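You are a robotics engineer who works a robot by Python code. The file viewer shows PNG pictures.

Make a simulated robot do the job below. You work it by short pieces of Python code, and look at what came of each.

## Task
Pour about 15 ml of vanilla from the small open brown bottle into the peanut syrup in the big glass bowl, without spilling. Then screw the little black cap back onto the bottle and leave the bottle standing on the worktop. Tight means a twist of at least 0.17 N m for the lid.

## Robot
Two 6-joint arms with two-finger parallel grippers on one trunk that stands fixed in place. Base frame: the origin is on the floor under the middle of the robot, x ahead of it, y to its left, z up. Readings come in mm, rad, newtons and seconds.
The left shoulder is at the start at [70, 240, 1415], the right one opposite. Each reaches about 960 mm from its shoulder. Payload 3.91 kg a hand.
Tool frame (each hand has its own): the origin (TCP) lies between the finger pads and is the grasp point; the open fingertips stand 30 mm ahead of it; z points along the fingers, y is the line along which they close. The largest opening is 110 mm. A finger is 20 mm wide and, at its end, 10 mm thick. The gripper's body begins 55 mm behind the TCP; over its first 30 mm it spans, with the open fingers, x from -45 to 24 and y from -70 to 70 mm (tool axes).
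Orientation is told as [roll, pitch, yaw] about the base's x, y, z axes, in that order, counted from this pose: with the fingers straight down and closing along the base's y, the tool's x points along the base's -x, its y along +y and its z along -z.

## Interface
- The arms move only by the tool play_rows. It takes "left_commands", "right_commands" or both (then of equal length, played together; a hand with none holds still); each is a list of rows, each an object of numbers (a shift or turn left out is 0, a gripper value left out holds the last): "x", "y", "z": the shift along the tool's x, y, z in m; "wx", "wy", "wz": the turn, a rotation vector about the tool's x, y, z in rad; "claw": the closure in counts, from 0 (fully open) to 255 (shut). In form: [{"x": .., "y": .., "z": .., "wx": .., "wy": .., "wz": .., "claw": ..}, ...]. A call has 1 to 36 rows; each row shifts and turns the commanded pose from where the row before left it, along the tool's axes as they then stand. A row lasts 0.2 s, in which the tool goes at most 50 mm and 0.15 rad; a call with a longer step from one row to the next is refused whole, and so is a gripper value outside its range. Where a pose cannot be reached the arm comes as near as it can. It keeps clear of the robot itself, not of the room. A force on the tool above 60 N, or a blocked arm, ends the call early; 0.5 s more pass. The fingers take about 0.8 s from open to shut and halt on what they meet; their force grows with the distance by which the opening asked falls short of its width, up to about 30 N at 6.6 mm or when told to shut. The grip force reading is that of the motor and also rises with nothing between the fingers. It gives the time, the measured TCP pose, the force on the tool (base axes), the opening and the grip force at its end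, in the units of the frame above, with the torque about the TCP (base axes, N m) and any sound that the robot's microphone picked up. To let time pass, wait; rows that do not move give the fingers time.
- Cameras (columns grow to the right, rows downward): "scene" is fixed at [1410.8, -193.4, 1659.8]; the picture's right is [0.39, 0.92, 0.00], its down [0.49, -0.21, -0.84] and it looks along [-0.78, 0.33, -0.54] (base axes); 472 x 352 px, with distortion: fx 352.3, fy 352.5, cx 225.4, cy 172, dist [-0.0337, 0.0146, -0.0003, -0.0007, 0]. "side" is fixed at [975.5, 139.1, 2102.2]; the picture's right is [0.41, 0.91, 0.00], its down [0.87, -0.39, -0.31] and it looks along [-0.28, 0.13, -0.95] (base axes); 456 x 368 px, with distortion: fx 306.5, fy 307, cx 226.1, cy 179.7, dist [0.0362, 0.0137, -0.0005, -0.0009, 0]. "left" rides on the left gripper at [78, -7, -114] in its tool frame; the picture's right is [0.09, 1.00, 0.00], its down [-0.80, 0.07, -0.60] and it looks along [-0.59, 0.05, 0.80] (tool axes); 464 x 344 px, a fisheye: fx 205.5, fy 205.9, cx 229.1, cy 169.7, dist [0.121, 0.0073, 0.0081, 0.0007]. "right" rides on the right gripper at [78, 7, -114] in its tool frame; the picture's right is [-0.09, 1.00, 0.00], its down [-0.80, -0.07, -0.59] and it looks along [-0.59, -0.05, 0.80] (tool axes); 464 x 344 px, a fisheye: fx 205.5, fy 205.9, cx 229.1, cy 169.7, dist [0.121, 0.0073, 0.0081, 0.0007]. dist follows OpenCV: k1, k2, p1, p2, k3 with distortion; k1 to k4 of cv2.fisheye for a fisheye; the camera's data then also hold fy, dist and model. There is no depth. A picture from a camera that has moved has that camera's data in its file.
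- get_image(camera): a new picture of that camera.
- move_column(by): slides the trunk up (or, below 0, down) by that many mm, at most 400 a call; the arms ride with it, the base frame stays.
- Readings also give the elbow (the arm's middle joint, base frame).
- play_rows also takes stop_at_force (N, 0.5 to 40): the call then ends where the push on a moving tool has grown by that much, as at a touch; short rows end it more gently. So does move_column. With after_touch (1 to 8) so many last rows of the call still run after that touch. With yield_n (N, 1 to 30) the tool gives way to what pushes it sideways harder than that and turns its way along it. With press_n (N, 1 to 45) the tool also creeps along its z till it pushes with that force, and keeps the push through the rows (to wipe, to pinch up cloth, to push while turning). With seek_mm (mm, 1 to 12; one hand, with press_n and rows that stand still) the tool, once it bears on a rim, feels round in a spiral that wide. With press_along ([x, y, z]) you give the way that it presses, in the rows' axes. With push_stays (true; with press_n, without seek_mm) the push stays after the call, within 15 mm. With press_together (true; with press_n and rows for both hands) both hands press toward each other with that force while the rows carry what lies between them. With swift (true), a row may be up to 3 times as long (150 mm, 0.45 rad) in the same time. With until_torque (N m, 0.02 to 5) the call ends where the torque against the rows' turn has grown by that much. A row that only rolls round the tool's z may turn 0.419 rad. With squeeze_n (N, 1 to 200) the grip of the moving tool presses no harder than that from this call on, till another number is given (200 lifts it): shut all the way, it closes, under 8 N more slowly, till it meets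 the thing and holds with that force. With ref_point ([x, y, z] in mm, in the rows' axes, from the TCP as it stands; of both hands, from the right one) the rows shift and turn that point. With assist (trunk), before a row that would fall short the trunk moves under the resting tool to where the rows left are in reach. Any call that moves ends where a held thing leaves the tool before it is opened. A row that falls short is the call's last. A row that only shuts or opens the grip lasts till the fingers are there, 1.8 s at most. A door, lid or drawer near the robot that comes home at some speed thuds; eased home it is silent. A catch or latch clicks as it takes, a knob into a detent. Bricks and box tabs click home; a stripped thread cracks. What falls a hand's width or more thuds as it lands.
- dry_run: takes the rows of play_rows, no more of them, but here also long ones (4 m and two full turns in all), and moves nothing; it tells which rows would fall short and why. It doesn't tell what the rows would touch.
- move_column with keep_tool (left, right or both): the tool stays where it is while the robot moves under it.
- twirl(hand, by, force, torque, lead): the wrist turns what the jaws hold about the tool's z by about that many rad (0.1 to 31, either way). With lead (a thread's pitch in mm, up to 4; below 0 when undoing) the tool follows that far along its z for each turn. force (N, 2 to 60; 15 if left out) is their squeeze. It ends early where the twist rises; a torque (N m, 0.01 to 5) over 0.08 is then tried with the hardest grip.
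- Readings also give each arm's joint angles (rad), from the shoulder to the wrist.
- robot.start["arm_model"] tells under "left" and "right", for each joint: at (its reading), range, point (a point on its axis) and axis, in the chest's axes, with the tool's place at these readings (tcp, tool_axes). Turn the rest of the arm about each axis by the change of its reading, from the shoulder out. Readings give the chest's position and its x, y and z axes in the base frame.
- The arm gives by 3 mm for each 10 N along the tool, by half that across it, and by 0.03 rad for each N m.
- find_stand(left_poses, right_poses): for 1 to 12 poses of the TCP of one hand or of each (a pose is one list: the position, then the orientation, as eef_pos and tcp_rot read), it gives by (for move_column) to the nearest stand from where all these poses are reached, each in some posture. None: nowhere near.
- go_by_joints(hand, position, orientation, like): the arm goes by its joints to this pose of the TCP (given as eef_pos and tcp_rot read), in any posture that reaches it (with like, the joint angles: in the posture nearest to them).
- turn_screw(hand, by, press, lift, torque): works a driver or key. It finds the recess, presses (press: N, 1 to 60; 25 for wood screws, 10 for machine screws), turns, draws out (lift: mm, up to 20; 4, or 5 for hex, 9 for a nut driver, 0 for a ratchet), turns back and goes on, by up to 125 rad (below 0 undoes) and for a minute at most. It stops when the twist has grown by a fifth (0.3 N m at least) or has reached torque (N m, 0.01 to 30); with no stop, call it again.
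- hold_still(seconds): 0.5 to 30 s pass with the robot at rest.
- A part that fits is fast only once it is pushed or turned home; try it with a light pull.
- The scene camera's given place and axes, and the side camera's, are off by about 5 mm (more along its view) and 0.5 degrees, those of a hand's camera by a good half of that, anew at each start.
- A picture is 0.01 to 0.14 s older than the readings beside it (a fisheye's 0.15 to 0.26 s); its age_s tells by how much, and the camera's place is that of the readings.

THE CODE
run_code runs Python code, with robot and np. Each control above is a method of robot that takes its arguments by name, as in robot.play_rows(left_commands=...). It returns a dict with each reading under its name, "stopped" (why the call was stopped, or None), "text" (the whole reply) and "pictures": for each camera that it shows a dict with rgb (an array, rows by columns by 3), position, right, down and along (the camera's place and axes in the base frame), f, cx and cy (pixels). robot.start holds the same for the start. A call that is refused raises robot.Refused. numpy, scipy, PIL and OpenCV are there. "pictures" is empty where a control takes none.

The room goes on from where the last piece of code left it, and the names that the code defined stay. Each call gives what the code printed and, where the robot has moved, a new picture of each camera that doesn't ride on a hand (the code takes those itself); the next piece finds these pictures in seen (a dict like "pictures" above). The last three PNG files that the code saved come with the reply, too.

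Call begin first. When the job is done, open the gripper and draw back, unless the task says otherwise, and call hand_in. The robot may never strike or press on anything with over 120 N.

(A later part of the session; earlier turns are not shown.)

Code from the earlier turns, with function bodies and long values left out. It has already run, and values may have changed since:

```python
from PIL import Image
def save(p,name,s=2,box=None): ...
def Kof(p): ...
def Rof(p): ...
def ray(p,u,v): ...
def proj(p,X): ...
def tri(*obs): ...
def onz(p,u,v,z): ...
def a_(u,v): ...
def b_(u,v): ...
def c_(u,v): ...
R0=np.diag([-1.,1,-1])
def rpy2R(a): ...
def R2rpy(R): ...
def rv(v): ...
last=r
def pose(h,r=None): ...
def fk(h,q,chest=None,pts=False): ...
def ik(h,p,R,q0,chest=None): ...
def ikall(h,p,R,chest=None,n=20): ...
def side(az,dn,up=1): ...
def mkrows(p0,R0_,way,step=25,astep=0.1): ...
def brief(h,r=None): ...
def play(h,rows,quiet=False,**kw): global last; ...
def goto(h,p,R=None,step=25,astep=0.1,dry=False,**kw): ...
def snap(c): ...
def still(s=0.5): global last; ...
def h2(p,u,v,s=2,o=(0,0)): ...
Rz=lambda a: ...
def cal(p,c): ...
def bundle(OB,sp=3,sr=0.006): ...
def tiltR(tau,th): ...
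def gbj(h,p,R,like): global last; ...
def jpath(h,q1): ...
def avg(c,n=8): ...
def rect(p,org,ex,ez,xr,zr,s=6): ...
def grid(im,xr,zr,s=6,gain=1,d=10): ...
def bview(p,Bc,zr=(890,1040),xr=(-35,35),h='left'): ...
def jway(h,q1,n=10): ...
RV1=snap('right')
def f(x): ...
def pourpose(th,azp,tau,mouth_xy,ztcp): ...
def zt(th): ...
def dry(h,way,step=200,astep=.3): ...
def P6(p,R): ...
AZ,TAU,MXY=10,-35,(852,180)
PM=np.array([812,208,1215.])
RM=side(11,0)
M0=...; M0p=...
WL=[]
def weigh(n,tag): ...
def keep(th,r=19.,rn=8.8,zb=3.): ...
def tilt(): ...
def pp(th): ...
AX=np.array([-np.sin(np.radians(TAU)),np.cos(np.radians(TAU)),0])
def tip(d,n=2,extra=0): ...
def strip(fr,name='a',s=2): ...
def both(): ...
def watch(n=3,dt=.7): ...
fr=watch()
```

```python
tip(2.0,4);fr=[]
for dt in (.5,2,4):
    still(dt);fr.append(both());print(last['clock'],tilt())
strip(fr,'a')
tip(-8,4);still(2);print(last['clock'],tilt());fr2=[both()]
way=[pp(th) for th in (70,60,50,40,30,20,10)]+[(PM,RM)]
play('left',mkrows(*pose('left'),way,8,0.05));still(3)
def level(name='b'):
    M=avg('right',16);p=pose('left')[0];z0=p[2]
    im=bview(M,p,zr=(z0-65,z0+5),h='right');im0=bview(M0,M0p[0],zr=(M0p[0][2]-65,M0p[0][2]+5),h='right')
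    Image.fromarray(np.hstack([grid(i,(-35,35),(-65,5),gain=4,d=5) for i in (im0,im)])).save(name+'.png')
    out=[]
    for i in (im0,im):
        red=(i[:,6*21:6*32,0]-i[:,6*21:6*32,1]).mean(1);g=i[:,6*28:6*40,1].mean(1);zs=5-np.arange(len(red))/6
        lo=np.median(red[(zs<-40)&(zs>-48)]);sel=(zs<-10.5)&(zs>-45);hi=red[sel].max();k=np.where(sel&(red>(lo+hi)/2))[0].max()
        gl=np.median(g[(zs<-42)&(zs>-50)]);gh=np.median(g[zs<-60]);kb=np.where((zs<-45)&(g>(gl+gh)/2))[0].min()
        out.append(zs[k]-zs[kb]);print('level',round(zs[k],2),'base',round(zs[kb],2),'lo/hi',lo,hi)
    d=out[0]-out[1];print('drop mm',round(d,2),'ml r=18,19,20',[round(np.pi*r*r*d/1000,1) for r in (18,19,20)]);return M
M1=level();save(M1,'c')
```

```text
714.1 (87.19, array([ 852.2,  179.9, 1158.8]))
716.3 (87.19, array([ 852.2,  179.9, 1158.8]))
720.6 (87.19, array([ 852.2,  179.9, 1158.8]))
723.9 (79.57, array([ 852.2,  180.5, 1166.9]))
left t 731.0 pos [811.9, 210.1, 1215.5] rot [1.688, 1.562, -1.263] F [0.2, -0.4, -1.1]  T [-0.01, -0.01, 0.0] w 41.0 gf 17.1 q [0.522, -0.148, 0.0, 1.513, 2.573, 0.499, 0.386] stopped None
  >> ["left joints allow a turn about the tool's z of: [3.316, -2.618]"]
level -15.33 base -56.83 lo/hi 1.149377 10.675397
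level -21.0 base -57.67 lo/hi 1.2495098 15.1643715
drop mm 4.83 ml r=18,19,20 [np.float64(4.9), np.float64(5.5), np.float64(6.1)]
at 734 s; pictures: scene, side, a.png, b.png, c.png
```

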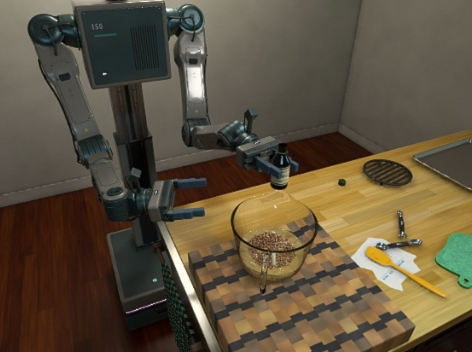

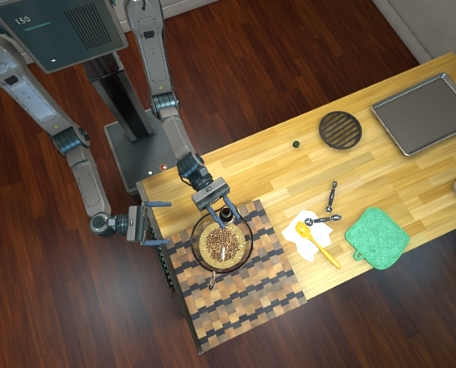

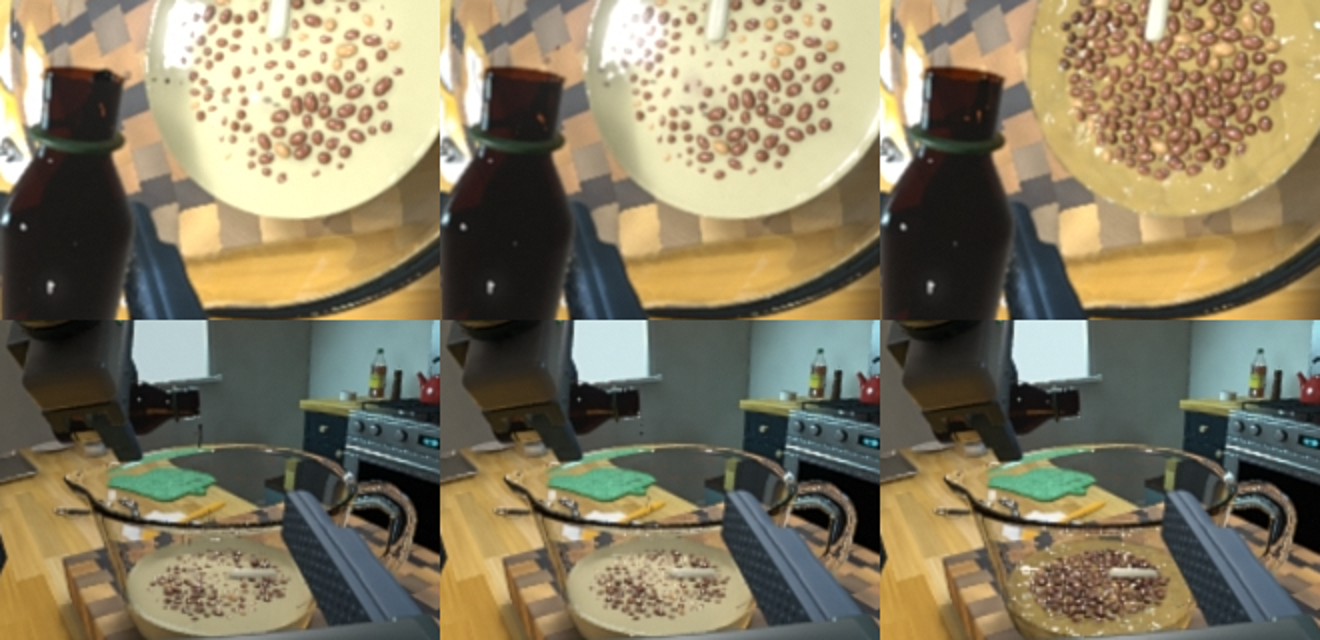

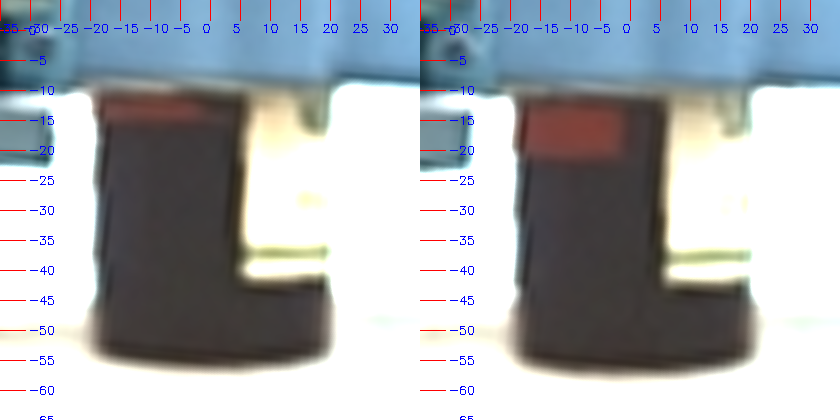

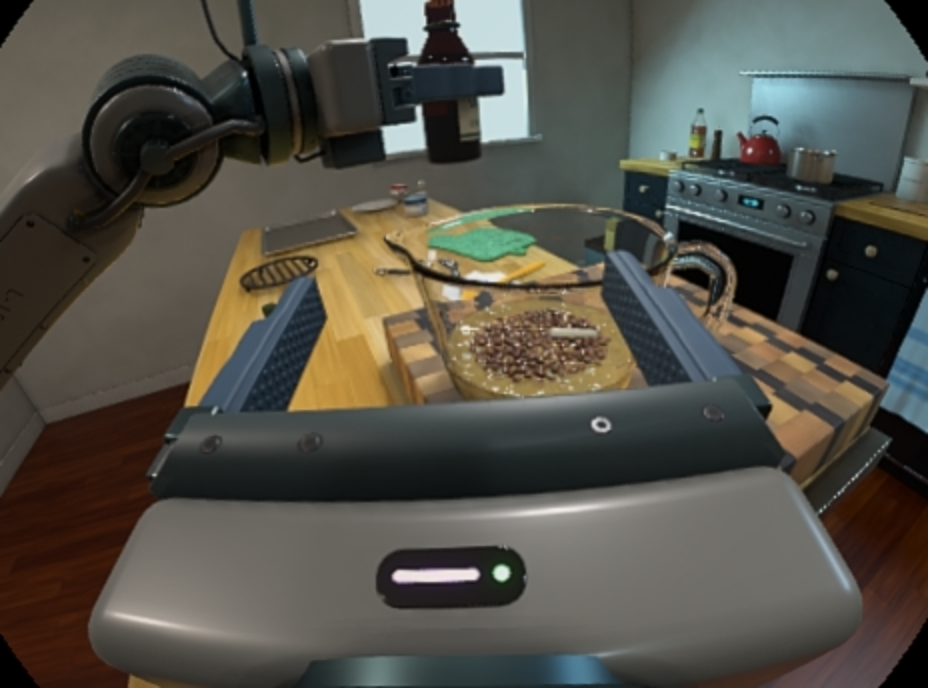

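```python
def pour_to(target,wait=(.5,2,4)):
    way=[pp(th) for th in (10,20,30,40,50,60,70,78)]
    play('left',mkrows(*pose('left'),way,8,0.045),quiet=True)
    goto('left',*pp(83),step=3,astep=.015,quiet=True);still(1);t0=tilt();print(t0)
    d=target-t0[0];tip(d,int(np.ceil(d/.6)));fr=[]
    for dt in wait:
        still(dt);fr.append(both());print(last['clock'],tilt())
    strip(fr,'a')
    tip(-9,4);still(2);print(last['clock'],tilt())
    way=[pp(th) for th in (70,60,50,40,30,20,10)]+[(PM,RM)]
    play('left',mkrows(*pose('left'),way,8,0.05));still(3)
pour_to(89.3)
M2=level();save(M2,'c')
```

```text
(82.89, array([ 852.3,  182. , 1162.9]))
746.5 (89.25, array([ 851.7,  181.7, 1155.1]))
748.8 (89.25, array([ 851.7,  181.7, 1155.1]))
753.0 (89.25, array([ 851.7,  181.7, 1155.1]))
757.1 (80.43, array([ 851. ,  181.7, 1164. ]))
left t 764.3 pos [811.3, 208.3, 1215.0] rot [-1.294, 1.566, 2.033] F [0.0, 0.4, -1.0]  T [0.0, 0.02, -0.02] w 41.0 gf 16.7 q [0.525, -0.148, 0.0, 1.511, 2.576, 0.501, 0.37] stopped None
  >> ["left joints allow a turn about the tool's z of: [3.316, -2.618]"]
level -15.33 base -56.83 lo/hi 1.149377 10.675397
level -27.5 base -56.67 lo/hi 1.2458091 15.0149145
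drop mm 12.33 ml r=18,19,20 [np.float64(12.6), np.float64(14.0), np.float64(15.5)]
at 767 s; pictures: scene, side, a.png, b.png, c.png
```

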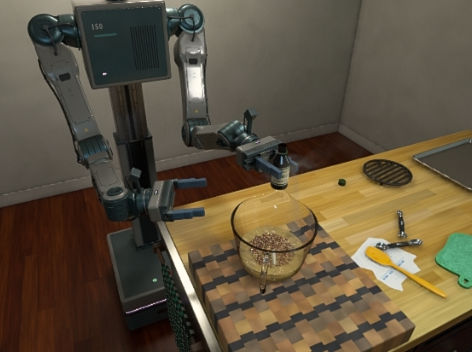

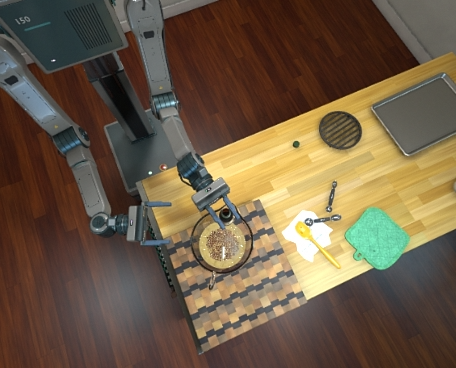

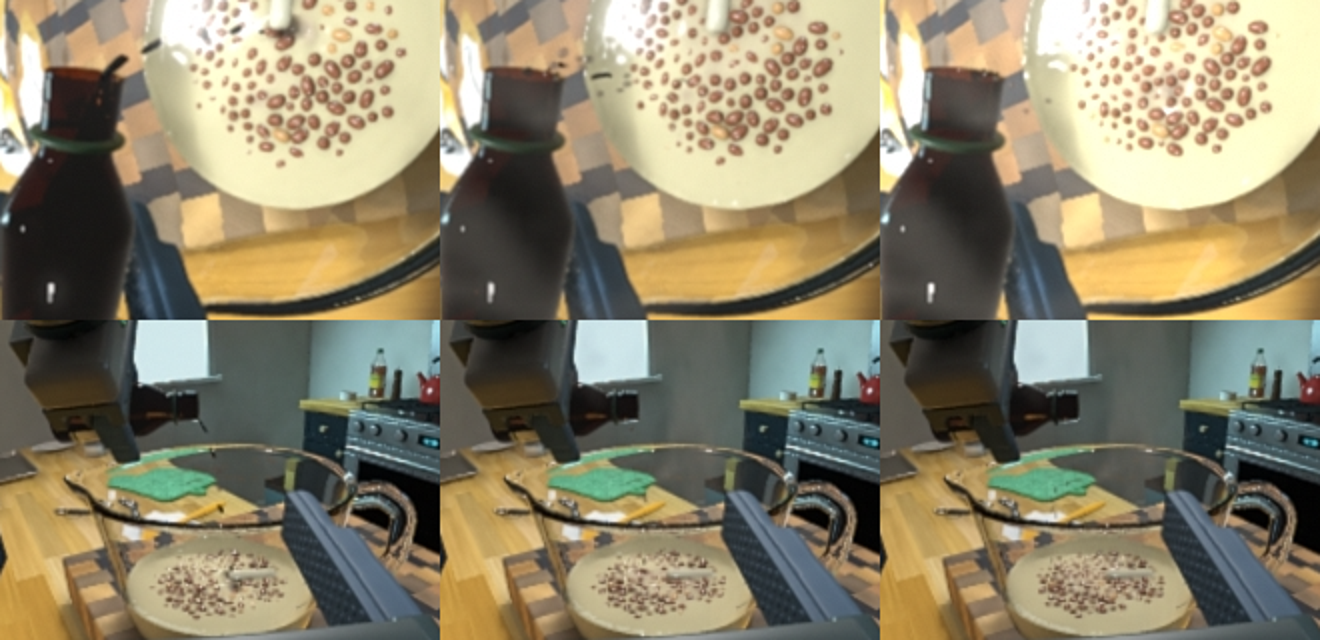

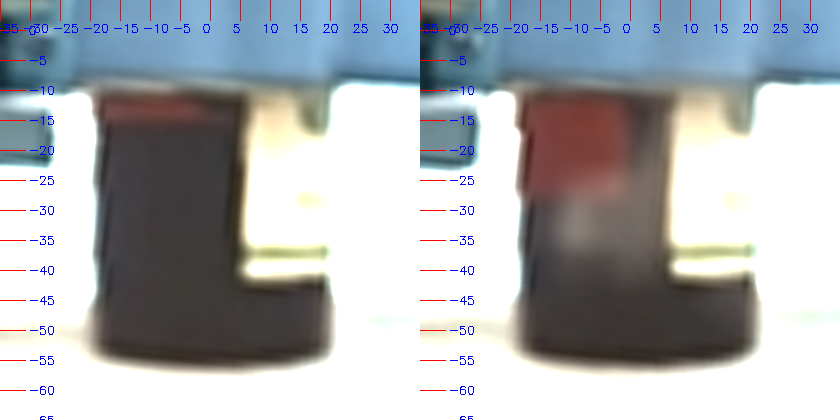

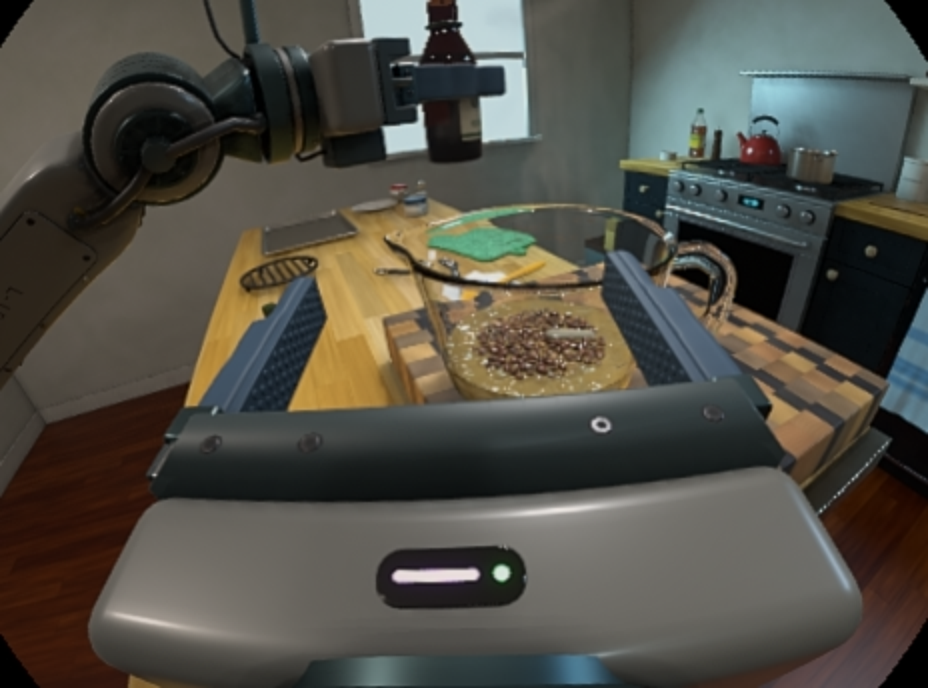

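```python
weigh(12,'up2')
a=np.concatenate([w[2] for w in WL if w[0]=='up0']);b=np.concatenate([w[2] for w in WL if w[0]=='up2'])
print('grams poured',(b.mean()-a.mean())/9.81*1000,'+-',.029*np.sqrt(1/len(a)+1/len(b))/9.81*1000)
M2=level()
```

```text
up2 [-1.08, -1.05, -1.03, -1.04, -1.01, -1.04, -1.08, -1.06, -1.08, -1.07, -1.08, -1.06] mean -1.0567 +- 0.0084
grams poured 16.73462453278966 +- 1.2068501960705431
level -15.33 base -56.83 lo/hi 1.149377 10.675397
level -27.83 base -56.67 lo/hi 1.098479 15.395688
drop mm 12.67 ml r=18,19,20 [np.float64(12.9), np.float64(14.4), np.float64(15.9)]
at 1127 s; pictures: scene, side, b.png
```

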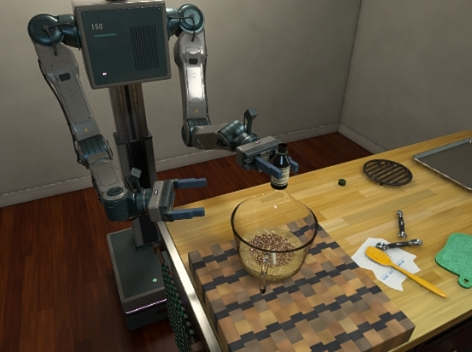

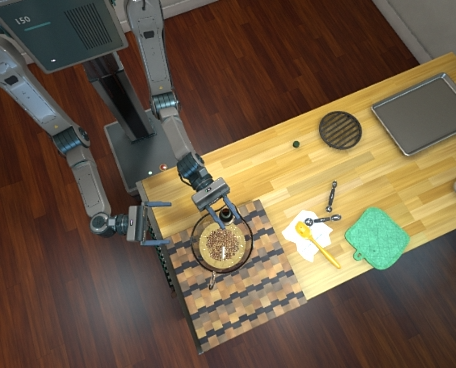

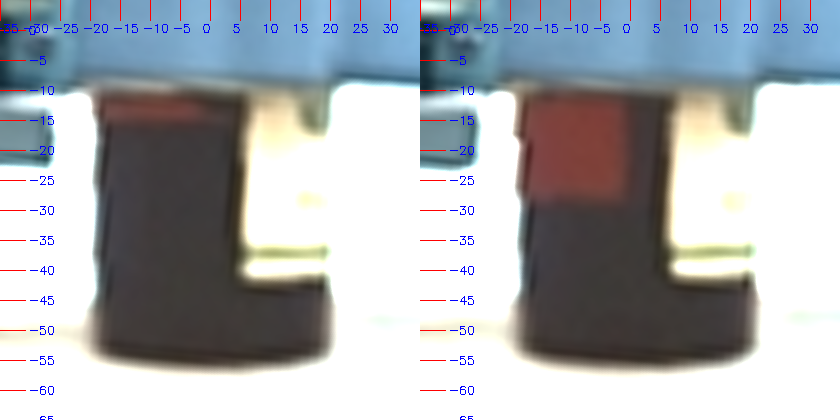

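```python
def fs(h,poses): return robot.find_stand(**{h+'_poses':[P6(*p) for p in poses]})['text'].replace('by: ','')
for xy in [(620,50),(660,40),(660,60),(660,85),(685,60),(685,85),(685,110)]:
    print(xy,'L',fs('left',[([*xy,1035],R0),([*xy,1070],R0)]),'Lside',[(az,fs('left',[([*xy,965],side(az,.5))])) for az in (0,-30,-50)],'R',[(az,dn,fs('right',[([*xy,965],side(az,dn))])) for az,dn in [(75,.5),(90,.5),(105,.5),(90,12),(105,12)]])
```

```text
(620, 50) L None Lside [(0, 'None'), (-30, '0.0'), (-50, '0.0')] R [(75, 0.5, '-500.0'), (90, 0.5, '-200.0'), (105, 0.5, '-400.0'), (90, 12, '-200.0'), (105, 12, '-300.0')]
(660, 40) L None Lside [(0, 'None'), (-30, '0.0'), (-50, '-100.0')] R [(75, 0.5, '-200.0'), (90, 0.5, '-300.0'), (105, 0.5, '-400.0'), (90, 12, '-300.0'), (105, 12, '-400.0')]
(660, 60) L None Lside [(0, 'None'), (-30, '0.0'), (-50, '-100.0')] R [(75, 0.5, '-400.0'), (90, 0.5, '-300.0'), (105, 0.5, '-400.0'), (90, 12, '-300.0'), (105, 12, '-400.0')]
(660, 85) L None Lside [(0, '-800.0'), (-30, '0.0'), (-50, '-100.0')] R [(75, 0.5, '-500.0'), (90, 0.5, '-300.0'), (105, 0.5, '-400.0'), (90, 12, '-300.0'), (105, 12, '-400.0')]
(685, 60) L 0.0 Lside [(0, 'None'), (-30, '-100.0'), (-50, '-100.0')] R [(75, 0.5, '-300.0'), (90, 0.5, '-400.0'), (105, 0.5, '-400.0'), (90, 12, '-400.0'), (105, 12, '-400.0')]
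(685, 85) L 0.0 Lside [(0, '-800.0'), (-30, '-100.0'), (-50, '-100.0')] R [(75, 0.5, '-400.0'), (90, 0.5, '-400.0'), (105, 0.5, '-400.0'), (90, 12, '-400.0'), (105, 12, '-400.0')]
(685, 110) L 0.0 Lside [(0, '-700.0'), (-30, '-100.0'), (-50, '-100.0')] R [(75, 0.5, '-500.0'), (90, 0.5, '-400.0'), (105, 0.5, '-400.0'), (90, 12, '-400.0'), (105, 12, '-400.0')]
at 1127 s; pictures: scene, side
```

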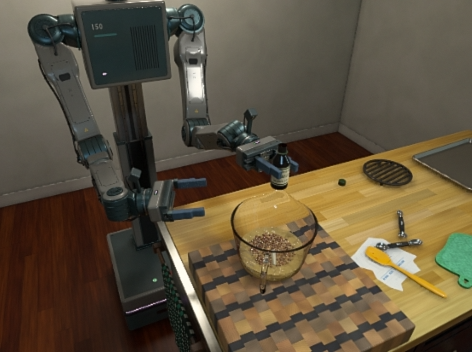

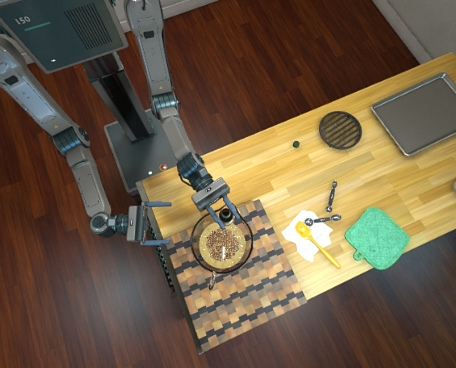

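```python
def ok(h,way,step=60,astep=.2):
    t=dry(h,way,step,astep)[1]
    if 'every row' in t: return 'OK'
    import re
    m=re.search(r'\(row \d+: ([^;]*); short by ([\d.]+) mm',t);return (m.group(1)[-14:]+' '+m.group(2)) if m else t
for xy in [(600,40),(620,60),(640,40),(640,70),(640,100),(660,40),(660,70),(660,100),(685,60),(685,90)]:
    o=[]
    for az in (65,78,90):
        R=side(az,3);P=np.array([*xy,968.]);q,e,m=ik('right',P,R,last['right_joint angles'])
        o.append((az,ok('right',[(P-60*R[:,2]+[0,0,20],R),(P,R)]),q[[0,1,3]].round(2).tolist()))
    print(xy,o)
```

```text
(600, 40) [(65, 'OK', [0.18, -0.21, 1.31]), (78, 'OK', [0.29, -0.17, 1.18]), (90, 'OK', [0.4, -0.15, 1.02])]
(620, 60) [(65, "e robot's body 15.0", [0.24, -0.24, 1.23]), (78, 'OK', [0.35, -0.19, 1.08]), (90, 'OK', [0.47, -0.17, 0.91])]
(640, 40) [(65, 'OK', [0.29, -0.19, 1.17]), (78, 'OK', [0.4, -0.16, 1.01]), (90, 'OK', [0.53, -0.14, 0.82])]
(640, 70) [(65, "e robot's body 24.0", [0.3, -0.24, 1.14]), (78, 'OK', [0.41, -0.2, 0.99]), (90, 'OK', [0.55, -0.18, 0.78])]
(640, 100) [(65, "e robot's body 7.0", [0.31, -0.29, 1.11]), (78, "e robot's body 27.0", [0.43, -0.25, 0.95]), (90, 'OK', [0.57, -0.22, 0.74])]
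(660, 40) [(65, 'OK', [0.35, -0.18, 1.09]), (78, 'OK', [0.47, -0.15, 0.92]), (90, 'OK', [0.61, -0.13, 0.69])]
(660, 70) [(65, "e robot's body 17.0", [0.36, -0.23, 1.06]), (78, 'OK', [0.48, -0.19, 0.89]), (90, 'OK', [0.63, -0.17, 0.65])]
(660, 100) [(65, "e robot's body 29.0", [0.37, -0.28, 1.02]), (78, 'OK', [0.5, -0.24, 0.85]), (90, 'OK', [0.65, -0.21, 0.59])]
(685, 60) [(65, 'OK', [0.43, -0.21, 0.96]), (78, 'OK', [0.56, -0.17, 0.75]), (90, 'OK', [0.76, -0.15, 0.42])]
(685, 90) [(65, "e robot's body 7.0", [0.44, -0.25, 0.92]), (78, 'OK', [0.58, -0.21, 0.71]), (90, 'OK', [0.8, -0.19, 0.32])]
at 1127 s; pictures: scene, side
```

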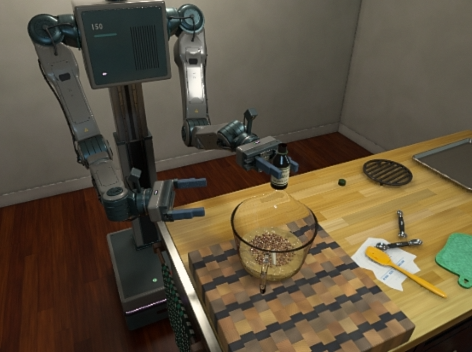

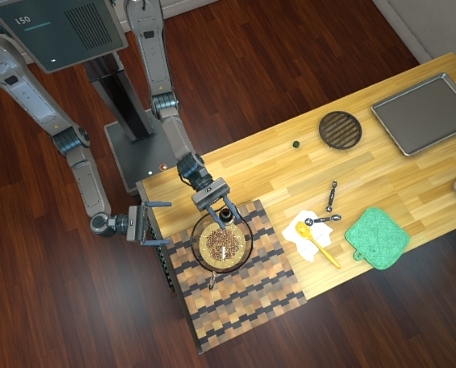

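```python
print('board near edge',onz(*h2(RV1,341,270),967),onz(*h2(RV1,372,370),967),onz(*b_(386,358),967),onz(*b_(101,472),967))
print(ok('right',[([690,-150,1110],side(75,0))]))
goto('right',[690,-150,1110],side(75,0),step=15)
way=[([720,270,1200],side(15,0)),([640,280,1150],side(20,0)),([630,280,1060],side(22,0))]
t=ok('left',way);print(t)
if t=='OK': play('left',mkrows(*pose('left'),way,12,.05))
for p,az in [([630,280,1060],22),([660,130,1060],-30),([665,92,1060],-35),([665,92,965],-35),([665,92,965],-45),([600,140,965],-35)]:
    print(p,az,[(q,round(float(m),2)) for q,m in ikall('left',np.array(p,float),side(az,0),n=14)])
```

```text
board near edge [760.058 371.127 967.   ] [755.21  151.552 967.   ] [761.236 369.721 967.   ] [747.521 -10.508 967.   ]
OK
right t 1130.4 pos [689.7, -150.9, 1111.4] rot [1.95, 1.569, 0.116] F [0.9, 0.0, -0.2]  T [-0.03, -0.01, -0.01] w 109.8 gf 0.1 q [0.492, 0.175, 0.0, 1.258, 1.689, -1.363, 1.752] stopped None
  >> ["right joints allow a turn about the tool's z of: [1.222, -4.712]"]
OK
left t 1136.2 pos [628.2, 277.7, 1058.1] rot [1.342, 1.563, -1.415] F [-0.6, -0.1, -1.7]  T [0.03, 0.0, -0.01] w 41.0 gf 17.2 q [0.007, -0.093, 0.0, 1.768, 1.96, 0.417, 1.058] stopped None
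  >> ["left joints allow a turn about the tool's z of: [4.014, -1.92]"]
[630, 280, 1060] 22 [(array([ 0.018, -0.084,  0.   ,  1.757,  1.969,  0.419,  1.051]), 0.32), (array([ 0.018, -0.084,  0.   ,  1.757, -1.173, -0.419, -2.09 ]), 0.32)]
[660, 130, 1060] -30 [(array([ 0.118, -0.035,  0.   ,  1.645,  1.217, -0.557,  1.942]), 0.37), (array([ 0.118, -0.035,  0.   ,  1.646, -1.924,  0.557, -1.199]), 0.37)]
[665, 92, 1060] -35 [(array([ 0.152, -0.091,  0.   ,  1.601,  1.229, -0.636,  1.88 ]), 0.31), (array([ 0.152, -0.091,  0.   ,  1.601, -1.913,  0.636, -1.261]), 0.31)]
[665, 92, 965] -35 [(array([ 0.153, -0.075,  0.   ,  1.336,  1.617, -0.598,  1.427]), 0.33), (array([ 0.153, -0.075,  0.   ,  1.336, -1.524,  0.598, -1.715]), 0.33)]
[665, 92, 965] -45 [(array([ 0.207, -0.024,  0.   ,  1.271,  1.642, -0.783,  1.44 ]), 0.38), (array([ 0.207, -0.024,  0.   ,  1.271, -1.5  ,  0.783, -1.702]), 0.38)]
[600, 140, 965] -35 [(array([-0.01 ,  0.022,  0.   ,  1.525,  1.673, -0.614,  1.474]), 0.42), (array([-0.01 ,  0.022,  0.   ,  1.525, -1.469,  0.614, -1.667]), 0.42)]
at 1136 s; pictures: scene, side
```

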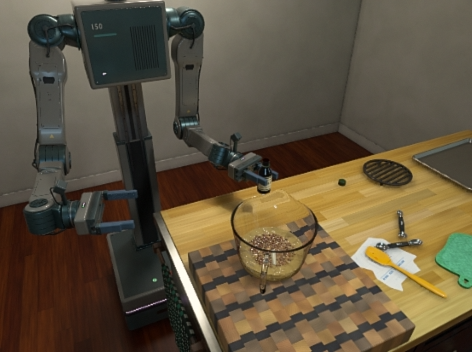

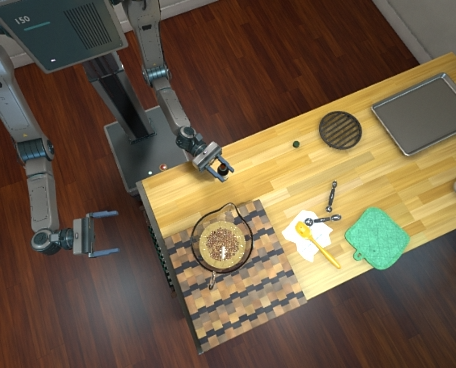

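```python
PB=np.array([562,68,965.])
for az in (-35,-45):
    print(az,ik('left',PB,side(az,0),[0,0,0,1.6,1.6,-.6,1.4]))
for az,dn in [(80,5),(88,5),(95,5),(88,10)]:
    R=side(az,dn);P=PB+[0,0,-3]
    print(az,dn,ok('right',[(P-110*R[:,2]+[0,0,40],R),(P-80*R[:,2],R),(P,R),(P+[0,0,15],R),([665,92,977],R),([665,92,962],R)]),ik('right',P,R,last['right_joint angles'])[0],ik('right',np.array([665,92,962]),R,last['right_joint angles'])[0])
qa,e,m=ik('left',np.array([600,290,1020.]),side(20,0),last['left_joint angles']);print(qa)
qb,e,m=ik('left',np.array([590,130,1020.]),side(-35,0),[0,0,0,1.6,1.6,-.6,1.4]);print(qb)
wayj=[fk('left',qa*(1-s)+qb*s) for s in np.linspace(0,1,13)]
for X,R in wayj: print(X,np.degrees(np.arccos(R[2,0])).round(1))
way=wayj+[(PB+[0,0,40],side(-38,0))]
rows=mkrows(*pose('left'),way,20,.08);print(len(rows),robot.dry_run(left_commands=rows)['text'])
```

```text
-35 (array([-0.102, -0.15 ,  0.   ,  1.604,  1.52 , -0.619,  1.451]), np.float64(6.233383787647383e-13), np.float64(0.2517848465118268))
-45 (array([-0.05 , -0.085,  0.   ,  1.562,  1.545, -0.786,  1.488]), np.float64(3.165990721199815e-10), np.float64(0.3159892747983426))
80 5 e robot's body 6.0 [ 0.211 -0.23   0.     1.267  1.275 -1.322  1.506] [ 0.534 -0.217  0.     0.79   1.366 -1.229  1.356]
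88 5 e robot's body 53.0 [ 0.282 -0.212  0.     1.176  1.289 -1.446  1.477] [ 0.641 -0.202  0.     0.613  1.378 -1.347  1.28 ]
95 5 OK [ 0.349 -0.203  0.     1.085  1.292 -1.552  1.444] [ 0.78  -0.192  0.     0.36   1.385 -1.435  1.161]
88 10 e robot's body 4.0 [ 0.277 -0.223  0.     1.227  1.186 -1.453  1.532] [ 0.618 -0.21   0.     0.699  1.268 -1.337  1.364]
[-0.07  -0.038  0.     1.738  1.799  0.356  1.288]
[-0.039 -0.001  0.     1.708  1.432 -0.618  1.741]
[ 600.  290. 1020.] nan
[ 605.408  277.339 1025.953] 1.8
[ 609.69   264.059 1030.918] 3.3
[ 612.827  250.302 1034.831] 4.5
[ 614.808  236.215 1037.642] 5.3
[ 615.63   221.952 1039.318] 5.9
[ 615.295  207.666 1039.844] 6.0
[ 613.812  193.514 1039.219] 5.9
[ 611.198  179.65  1037.46 ] 5.3
[ 607.477  166.224 1034.602] 4.5
[ 602.679  153.382 1030.693] 3.3
[ 596.839  141.264 1025.8  ] 1.8
[ 590.  130. 1020.] nan
31 every row is in reach
at 1136 s; pictures: scene, side
```

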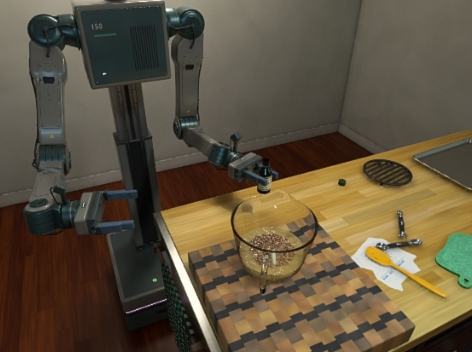

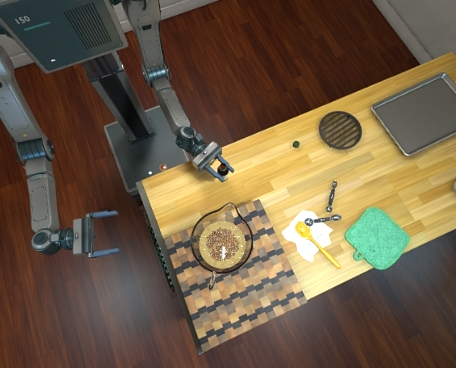

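```python
PB=np.array([575,38,965.])
for az,dn in [(80,5),(85,5),(88,5),(85,8)]:
    R=side(az,dn);P=PB+[0,0,-3]
    print(az,dn,dry('right',[(P-110*R[:,2]+[0,0,40],R),(P-80*R[:,2],R),(P,R),(P+[0,0,15],R),([630,50,977],R),([665,90,977],R),([665,90,962],R)],40),ik('right',P,R,last['right_joint angles'])[0])
for az in (-35,-40,-45):
    way=wayj+[(PB+[0,0,40],side(az,0)),(PB,side(az,0))]
    rows=mkrows(*pose('left'),way,25,.1);print(az,len(rows),robot.dry_run(left_commands=rows)['text'],ik('left',PB,side(az,0),qb)[0])
```

```text
80 5 (15, 'every row is in reach') [ 0.24  -0.17   0.     1.246  1.333 -1.337  1.51 ]
85 5 (16, 'every row is in reach') [ 0.284 -0.161  0.     1.189  1.341 -1.417  1.49 ]
88 5 (16, 'every row is in reach') [ 0.312 -0.156  0.     1.151  1.343 -1.464  1.477]
85 8 (15, 'every row is in reach') [ 0.281 -0.166  0.     1.22   1.278 -1.419  1.526]
-35 20 left hand would fall short: row 18 (row 18: the arm would meet the robot's body; short by 6.0 mm and 0.0 rad; another posture of the arm reaches the last pose; with assist the robot looks for a place from which the rows are in reach) [-0.07  -0.214  0.     1.558  1.475 -0.613  1.429]
-40 20 every row is in reach [-0.045 -0.181  0.     1.542  1.48  -0.696  1.456]
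-45 20 every row is in reach [-0.018 -0.15   0.     1.52   1.491 -0.78   1.474]
at 1136 s; pictures: scene, side
```

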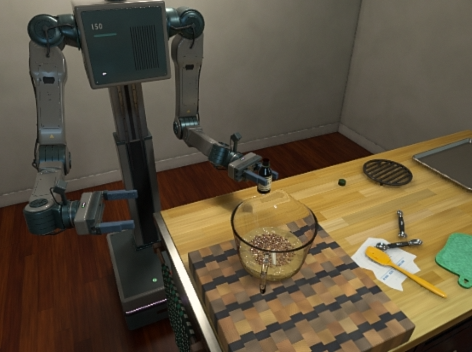

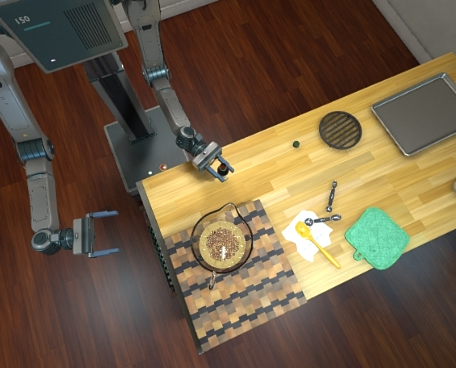

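```python
PB=np.array([570,45,965.]);RB=side(-43,0)
way=wayj+[(PB+[0,0,30],RB)]
rows=mkrows(*pose('left'),way,12,.05);print(len(rows),robot.dry_run(left_commands=rows[:36])['text'])
play('left',rows);still(1);print(tilt())
print(ok('right',[([600,-190,1010],side(88,0))]))
save(snap('right'),'a');save(snap('left'),'b')
```

```text
37 every row is in reach
left t 1144.8 pos [572.3, 45.9, 995.5] rot [-0.687, 1.569, 1.709] F [-0.1, 0.2, -1.6]  T [-0.02, 0.0, 0.01] w 41.0 gf 17.2 q [-0.049, -0.162, 0.0, 1.642, 1.389, -0.759, 1.597] stopped None
  >> ["left joints allow a turn about the tool's z of: [4.538, -1.396]"]
(0.24, array([ 572.6,   45.7, 1053.7]))
OK
at 1146 s; pictures: scene, side, a.png, b.png
```

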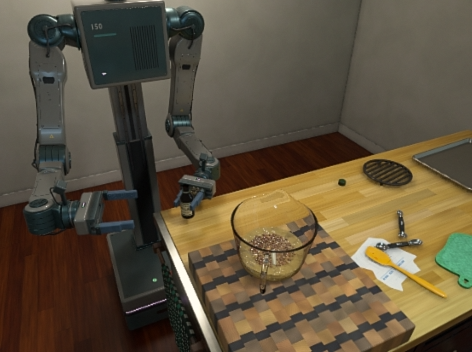

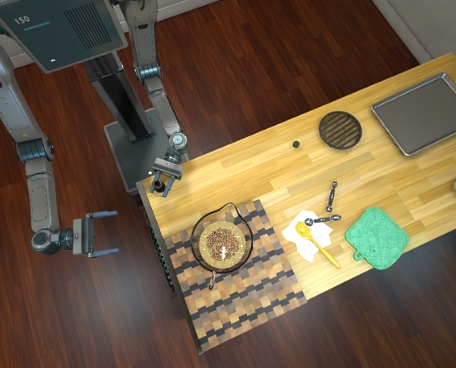

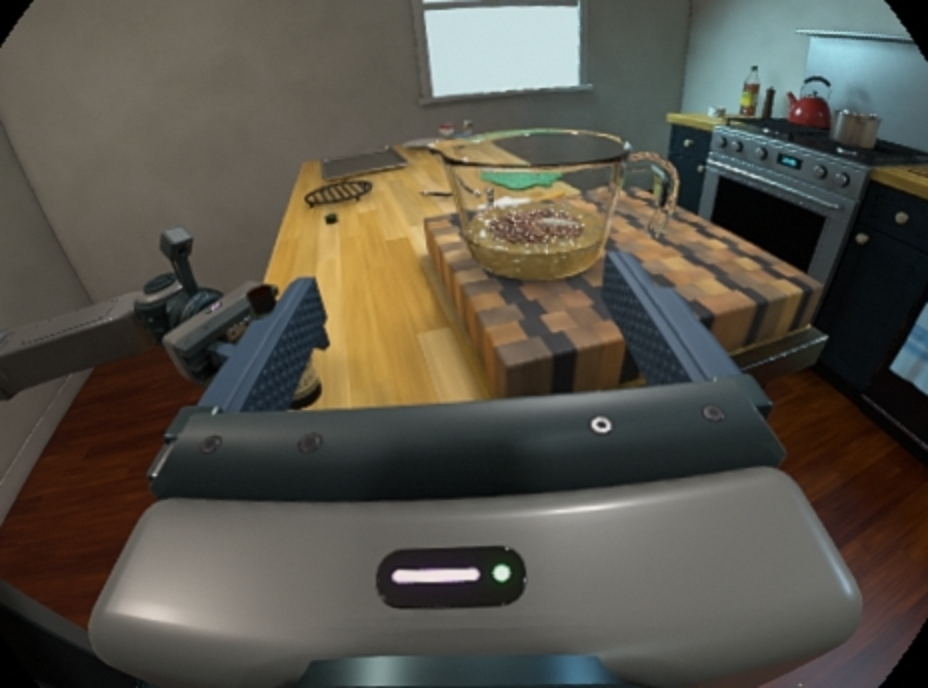

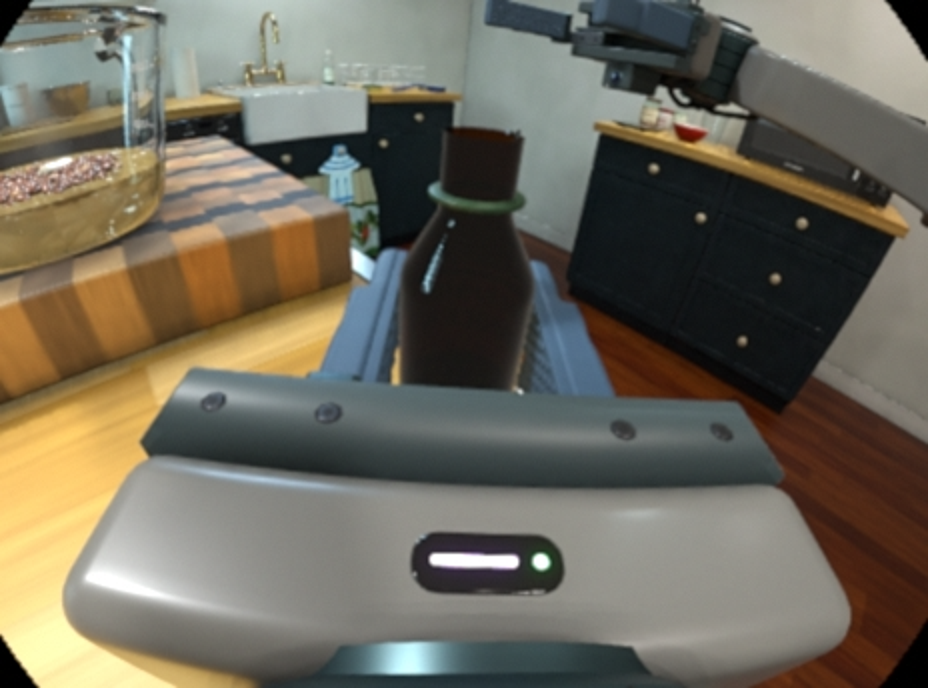

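```python
goto('right',[590,-180,1020],side(88,0),step=15)
goto('left',PB+[0,0,8],RB,step=5);still(1);save(snap('right'),'a')
goto('left',PB+[0,0,-4],RB,step=1,stop_at_force=2);still(3);brief('left');save(snap('right'),'b')
```

```text
right t 1148.8 pos [588.8, -180.1, 1020.9] rot [-2.632, 1.57, 2.048] F [-0.1, 0.1, -0.3]  T [0.0, 0.0, -0.01] w 109.8 gf 0.0 q [0.339, 0.234, 0.0, 1.213, 1.791, -1.618, 1.56] stopped None
  >> ["right joints allow a turn about the tool's z of: [1.396, -4.538]"]
left t 1150.3 pos [569.6, 44.7, 972.7] rot [-1.013, 1.57, 1.38] F [-0.4, -0.7, -1.4]  T [0.0, -0.01, 0.0] w 41.0 gf 17.3 q [-0.052, -0.155, 0.0, 1.581, 1.463, -0.75, 1.504] stopped None
  >> ["left joints allow a turn about the tool's z of: [4.538, -1.396]"]
left t 1153.8 pos [569.2, 42.9, 966.8] rot [-0.505, 1.568, 1.889] F [0.4, 0.4, -1.4]  T [-0.03, -0.03, 0.0] w 41.0 gf 17.8 q [-0.049, -0.154, 0.0, 1.559, 1.485, -0.747, 1.477] stopped stopped in row 10 (left hand): the force on the tool changed by as much as was asked; the commanded pose now lies on the row's line, as far along as the tool got
  >> ["left joints allow a turn about the tool's z of: [4.363, -1.396]", "stopped in row 10 (left hand): the force on the tool changed by as much as was asked; the commanded pose now lies on the row's line, as far along as the tool got"]
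left t 1156.8 pos [569.0, 42.9, 967.1] rot [-0.812, 1.571, 1.581] F [0.2, 0.3, -1.5] [0.1, -0.12, -0.98] T [0.02, -0.01, 0.02] w 41.0 gf 16.7 q [-0.049, -0.154, 0.0, 1.559, 1.485, -0.747, 1.477] stopped None
at 1157 s; pictures: scene, side, a.png, b.png
```

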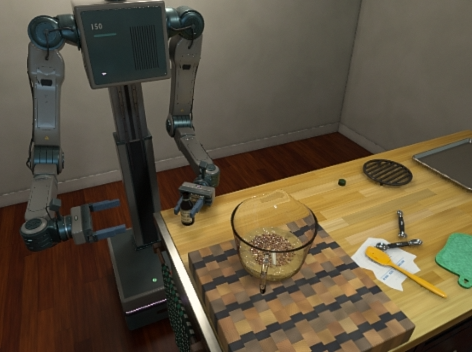

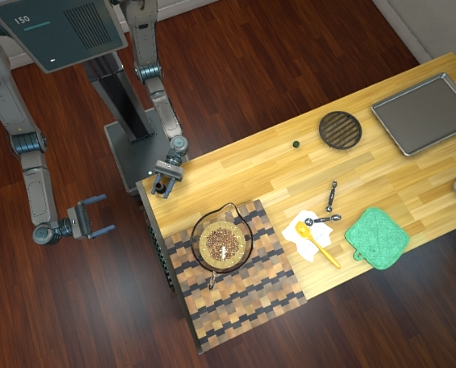

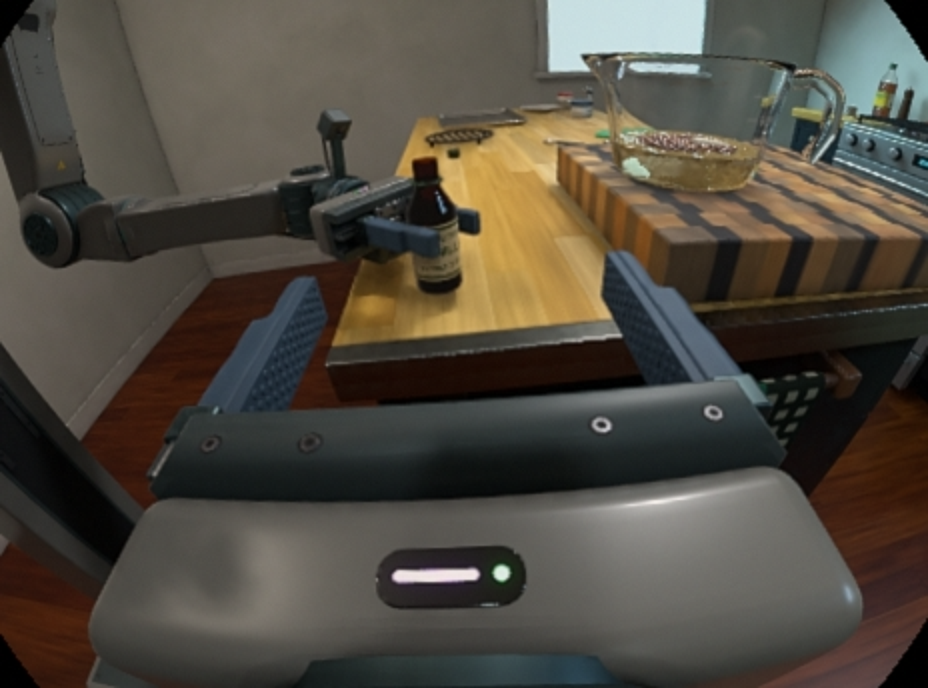

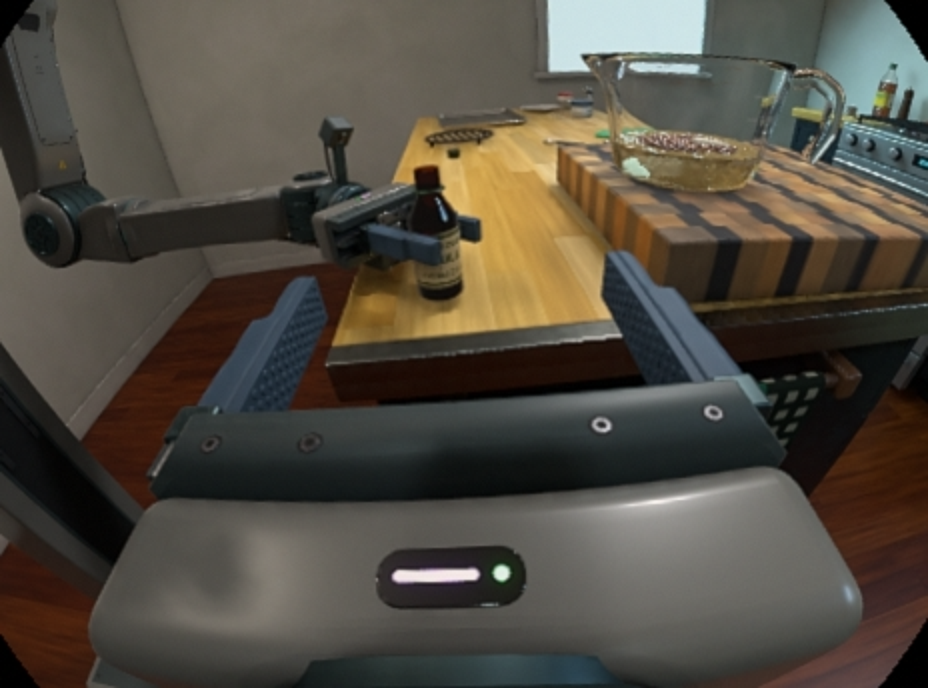

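```python
def rel(h,d,n=1,extra=0,**kw):
    R=pose(h)[1];s=R.T@np.array(d,float)/1000/n
    return play(h,[dict(x=float(s[0]),y=float(s[1]),z=float(s[2])) for k in range(n)]+[{}]*extra,**kw)
for k in range(6):
    rel('left',[0,0,-.8],quiet=True);still(2);print(last['left_eef_pos'],last['left_mean force'])
    if last['left_mean force'][2]>-0.2: break
```

```text
[568.9, 43.9, 966.1] [-0.41, 0.61, 3.29]
at 1160 s; pictures: scene, side
```

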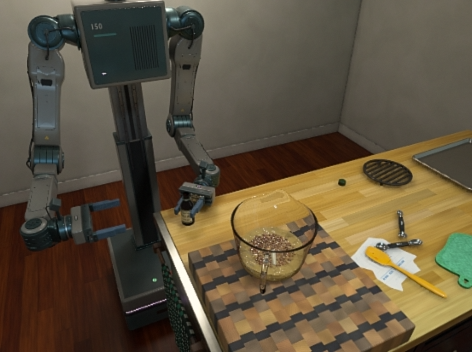

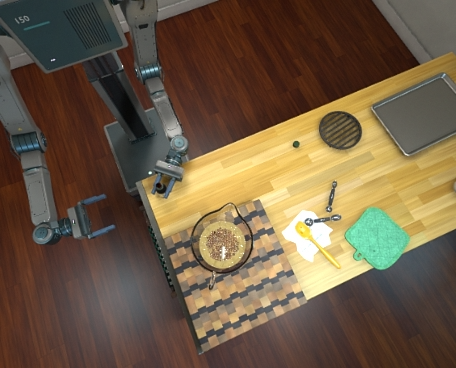

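```python
PBact=pose('left')[0]
play('left',[dict(claw=140),{},{}]);play('left',[dict(claw=60),{}])
p,R=pose('left')
way=[(p+[0,0,6],R),(p-70*R[:,2]+[0,0,10],R),(p-90*R[:,2]+[0,0,90],R),([520,230,1120],side(-30,10))]
t=dry('left',way,20);print(t)
play('left',mkrows(p,R,way[:2],8,.05));still(.5);save(snap('left'),'a');save(snap('right'),'b')
```

```text
left t 1162.0 pos [569.0, 43.6, 965.8] rot [-0.401, 1.569, 1.994] F [0.7, 0.3, -0.5] [0.07, 0.11, 0.18] T [-0.01, -0.01, 0.02] w 50.1 gf 0.1 q [-0.049, -0.152, 0.0, 1.557, 1.487, -0.747, 1.477] stopped None
  >> ["left joints allow a turn about the tool's z of: [4.363, -1.396]"]
left t 1163.0 pos [569.6, 44.1, 966.5] rot [-0.217, 1.567, 2.178] F [0.3, 0.7, 0.0] [0.06, -0.14, 0.2] T [0.03, 0.01, -0.03] w 84.1 gf 0.1 q [-0.049, -0.154, 0.0, 1.56, 1.482, -0.747, 1.482] stopped None
  >> ["left joints allow a turn about the tool's z of: [4.363, -1.396]"]
(18, 'every row is in reach')
left t 1165.4 pos [518.6, 93.3, 974.8] rot [-0.018, 1.569, 2.376] F [-0.7, 1.0, 0.2]  T [0.02, 0.0, 0.01] w 84.1 gf 0.1 q [-0.175, -0.047, 0.0, 1.712, 1.56, -0.754, 1.52] stopped None
  >> ["left joints allow a turn about the tool's z of: [4.538, -1.396]"]
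at 1166 s; pictures: scene, side, a.png, b.png
```

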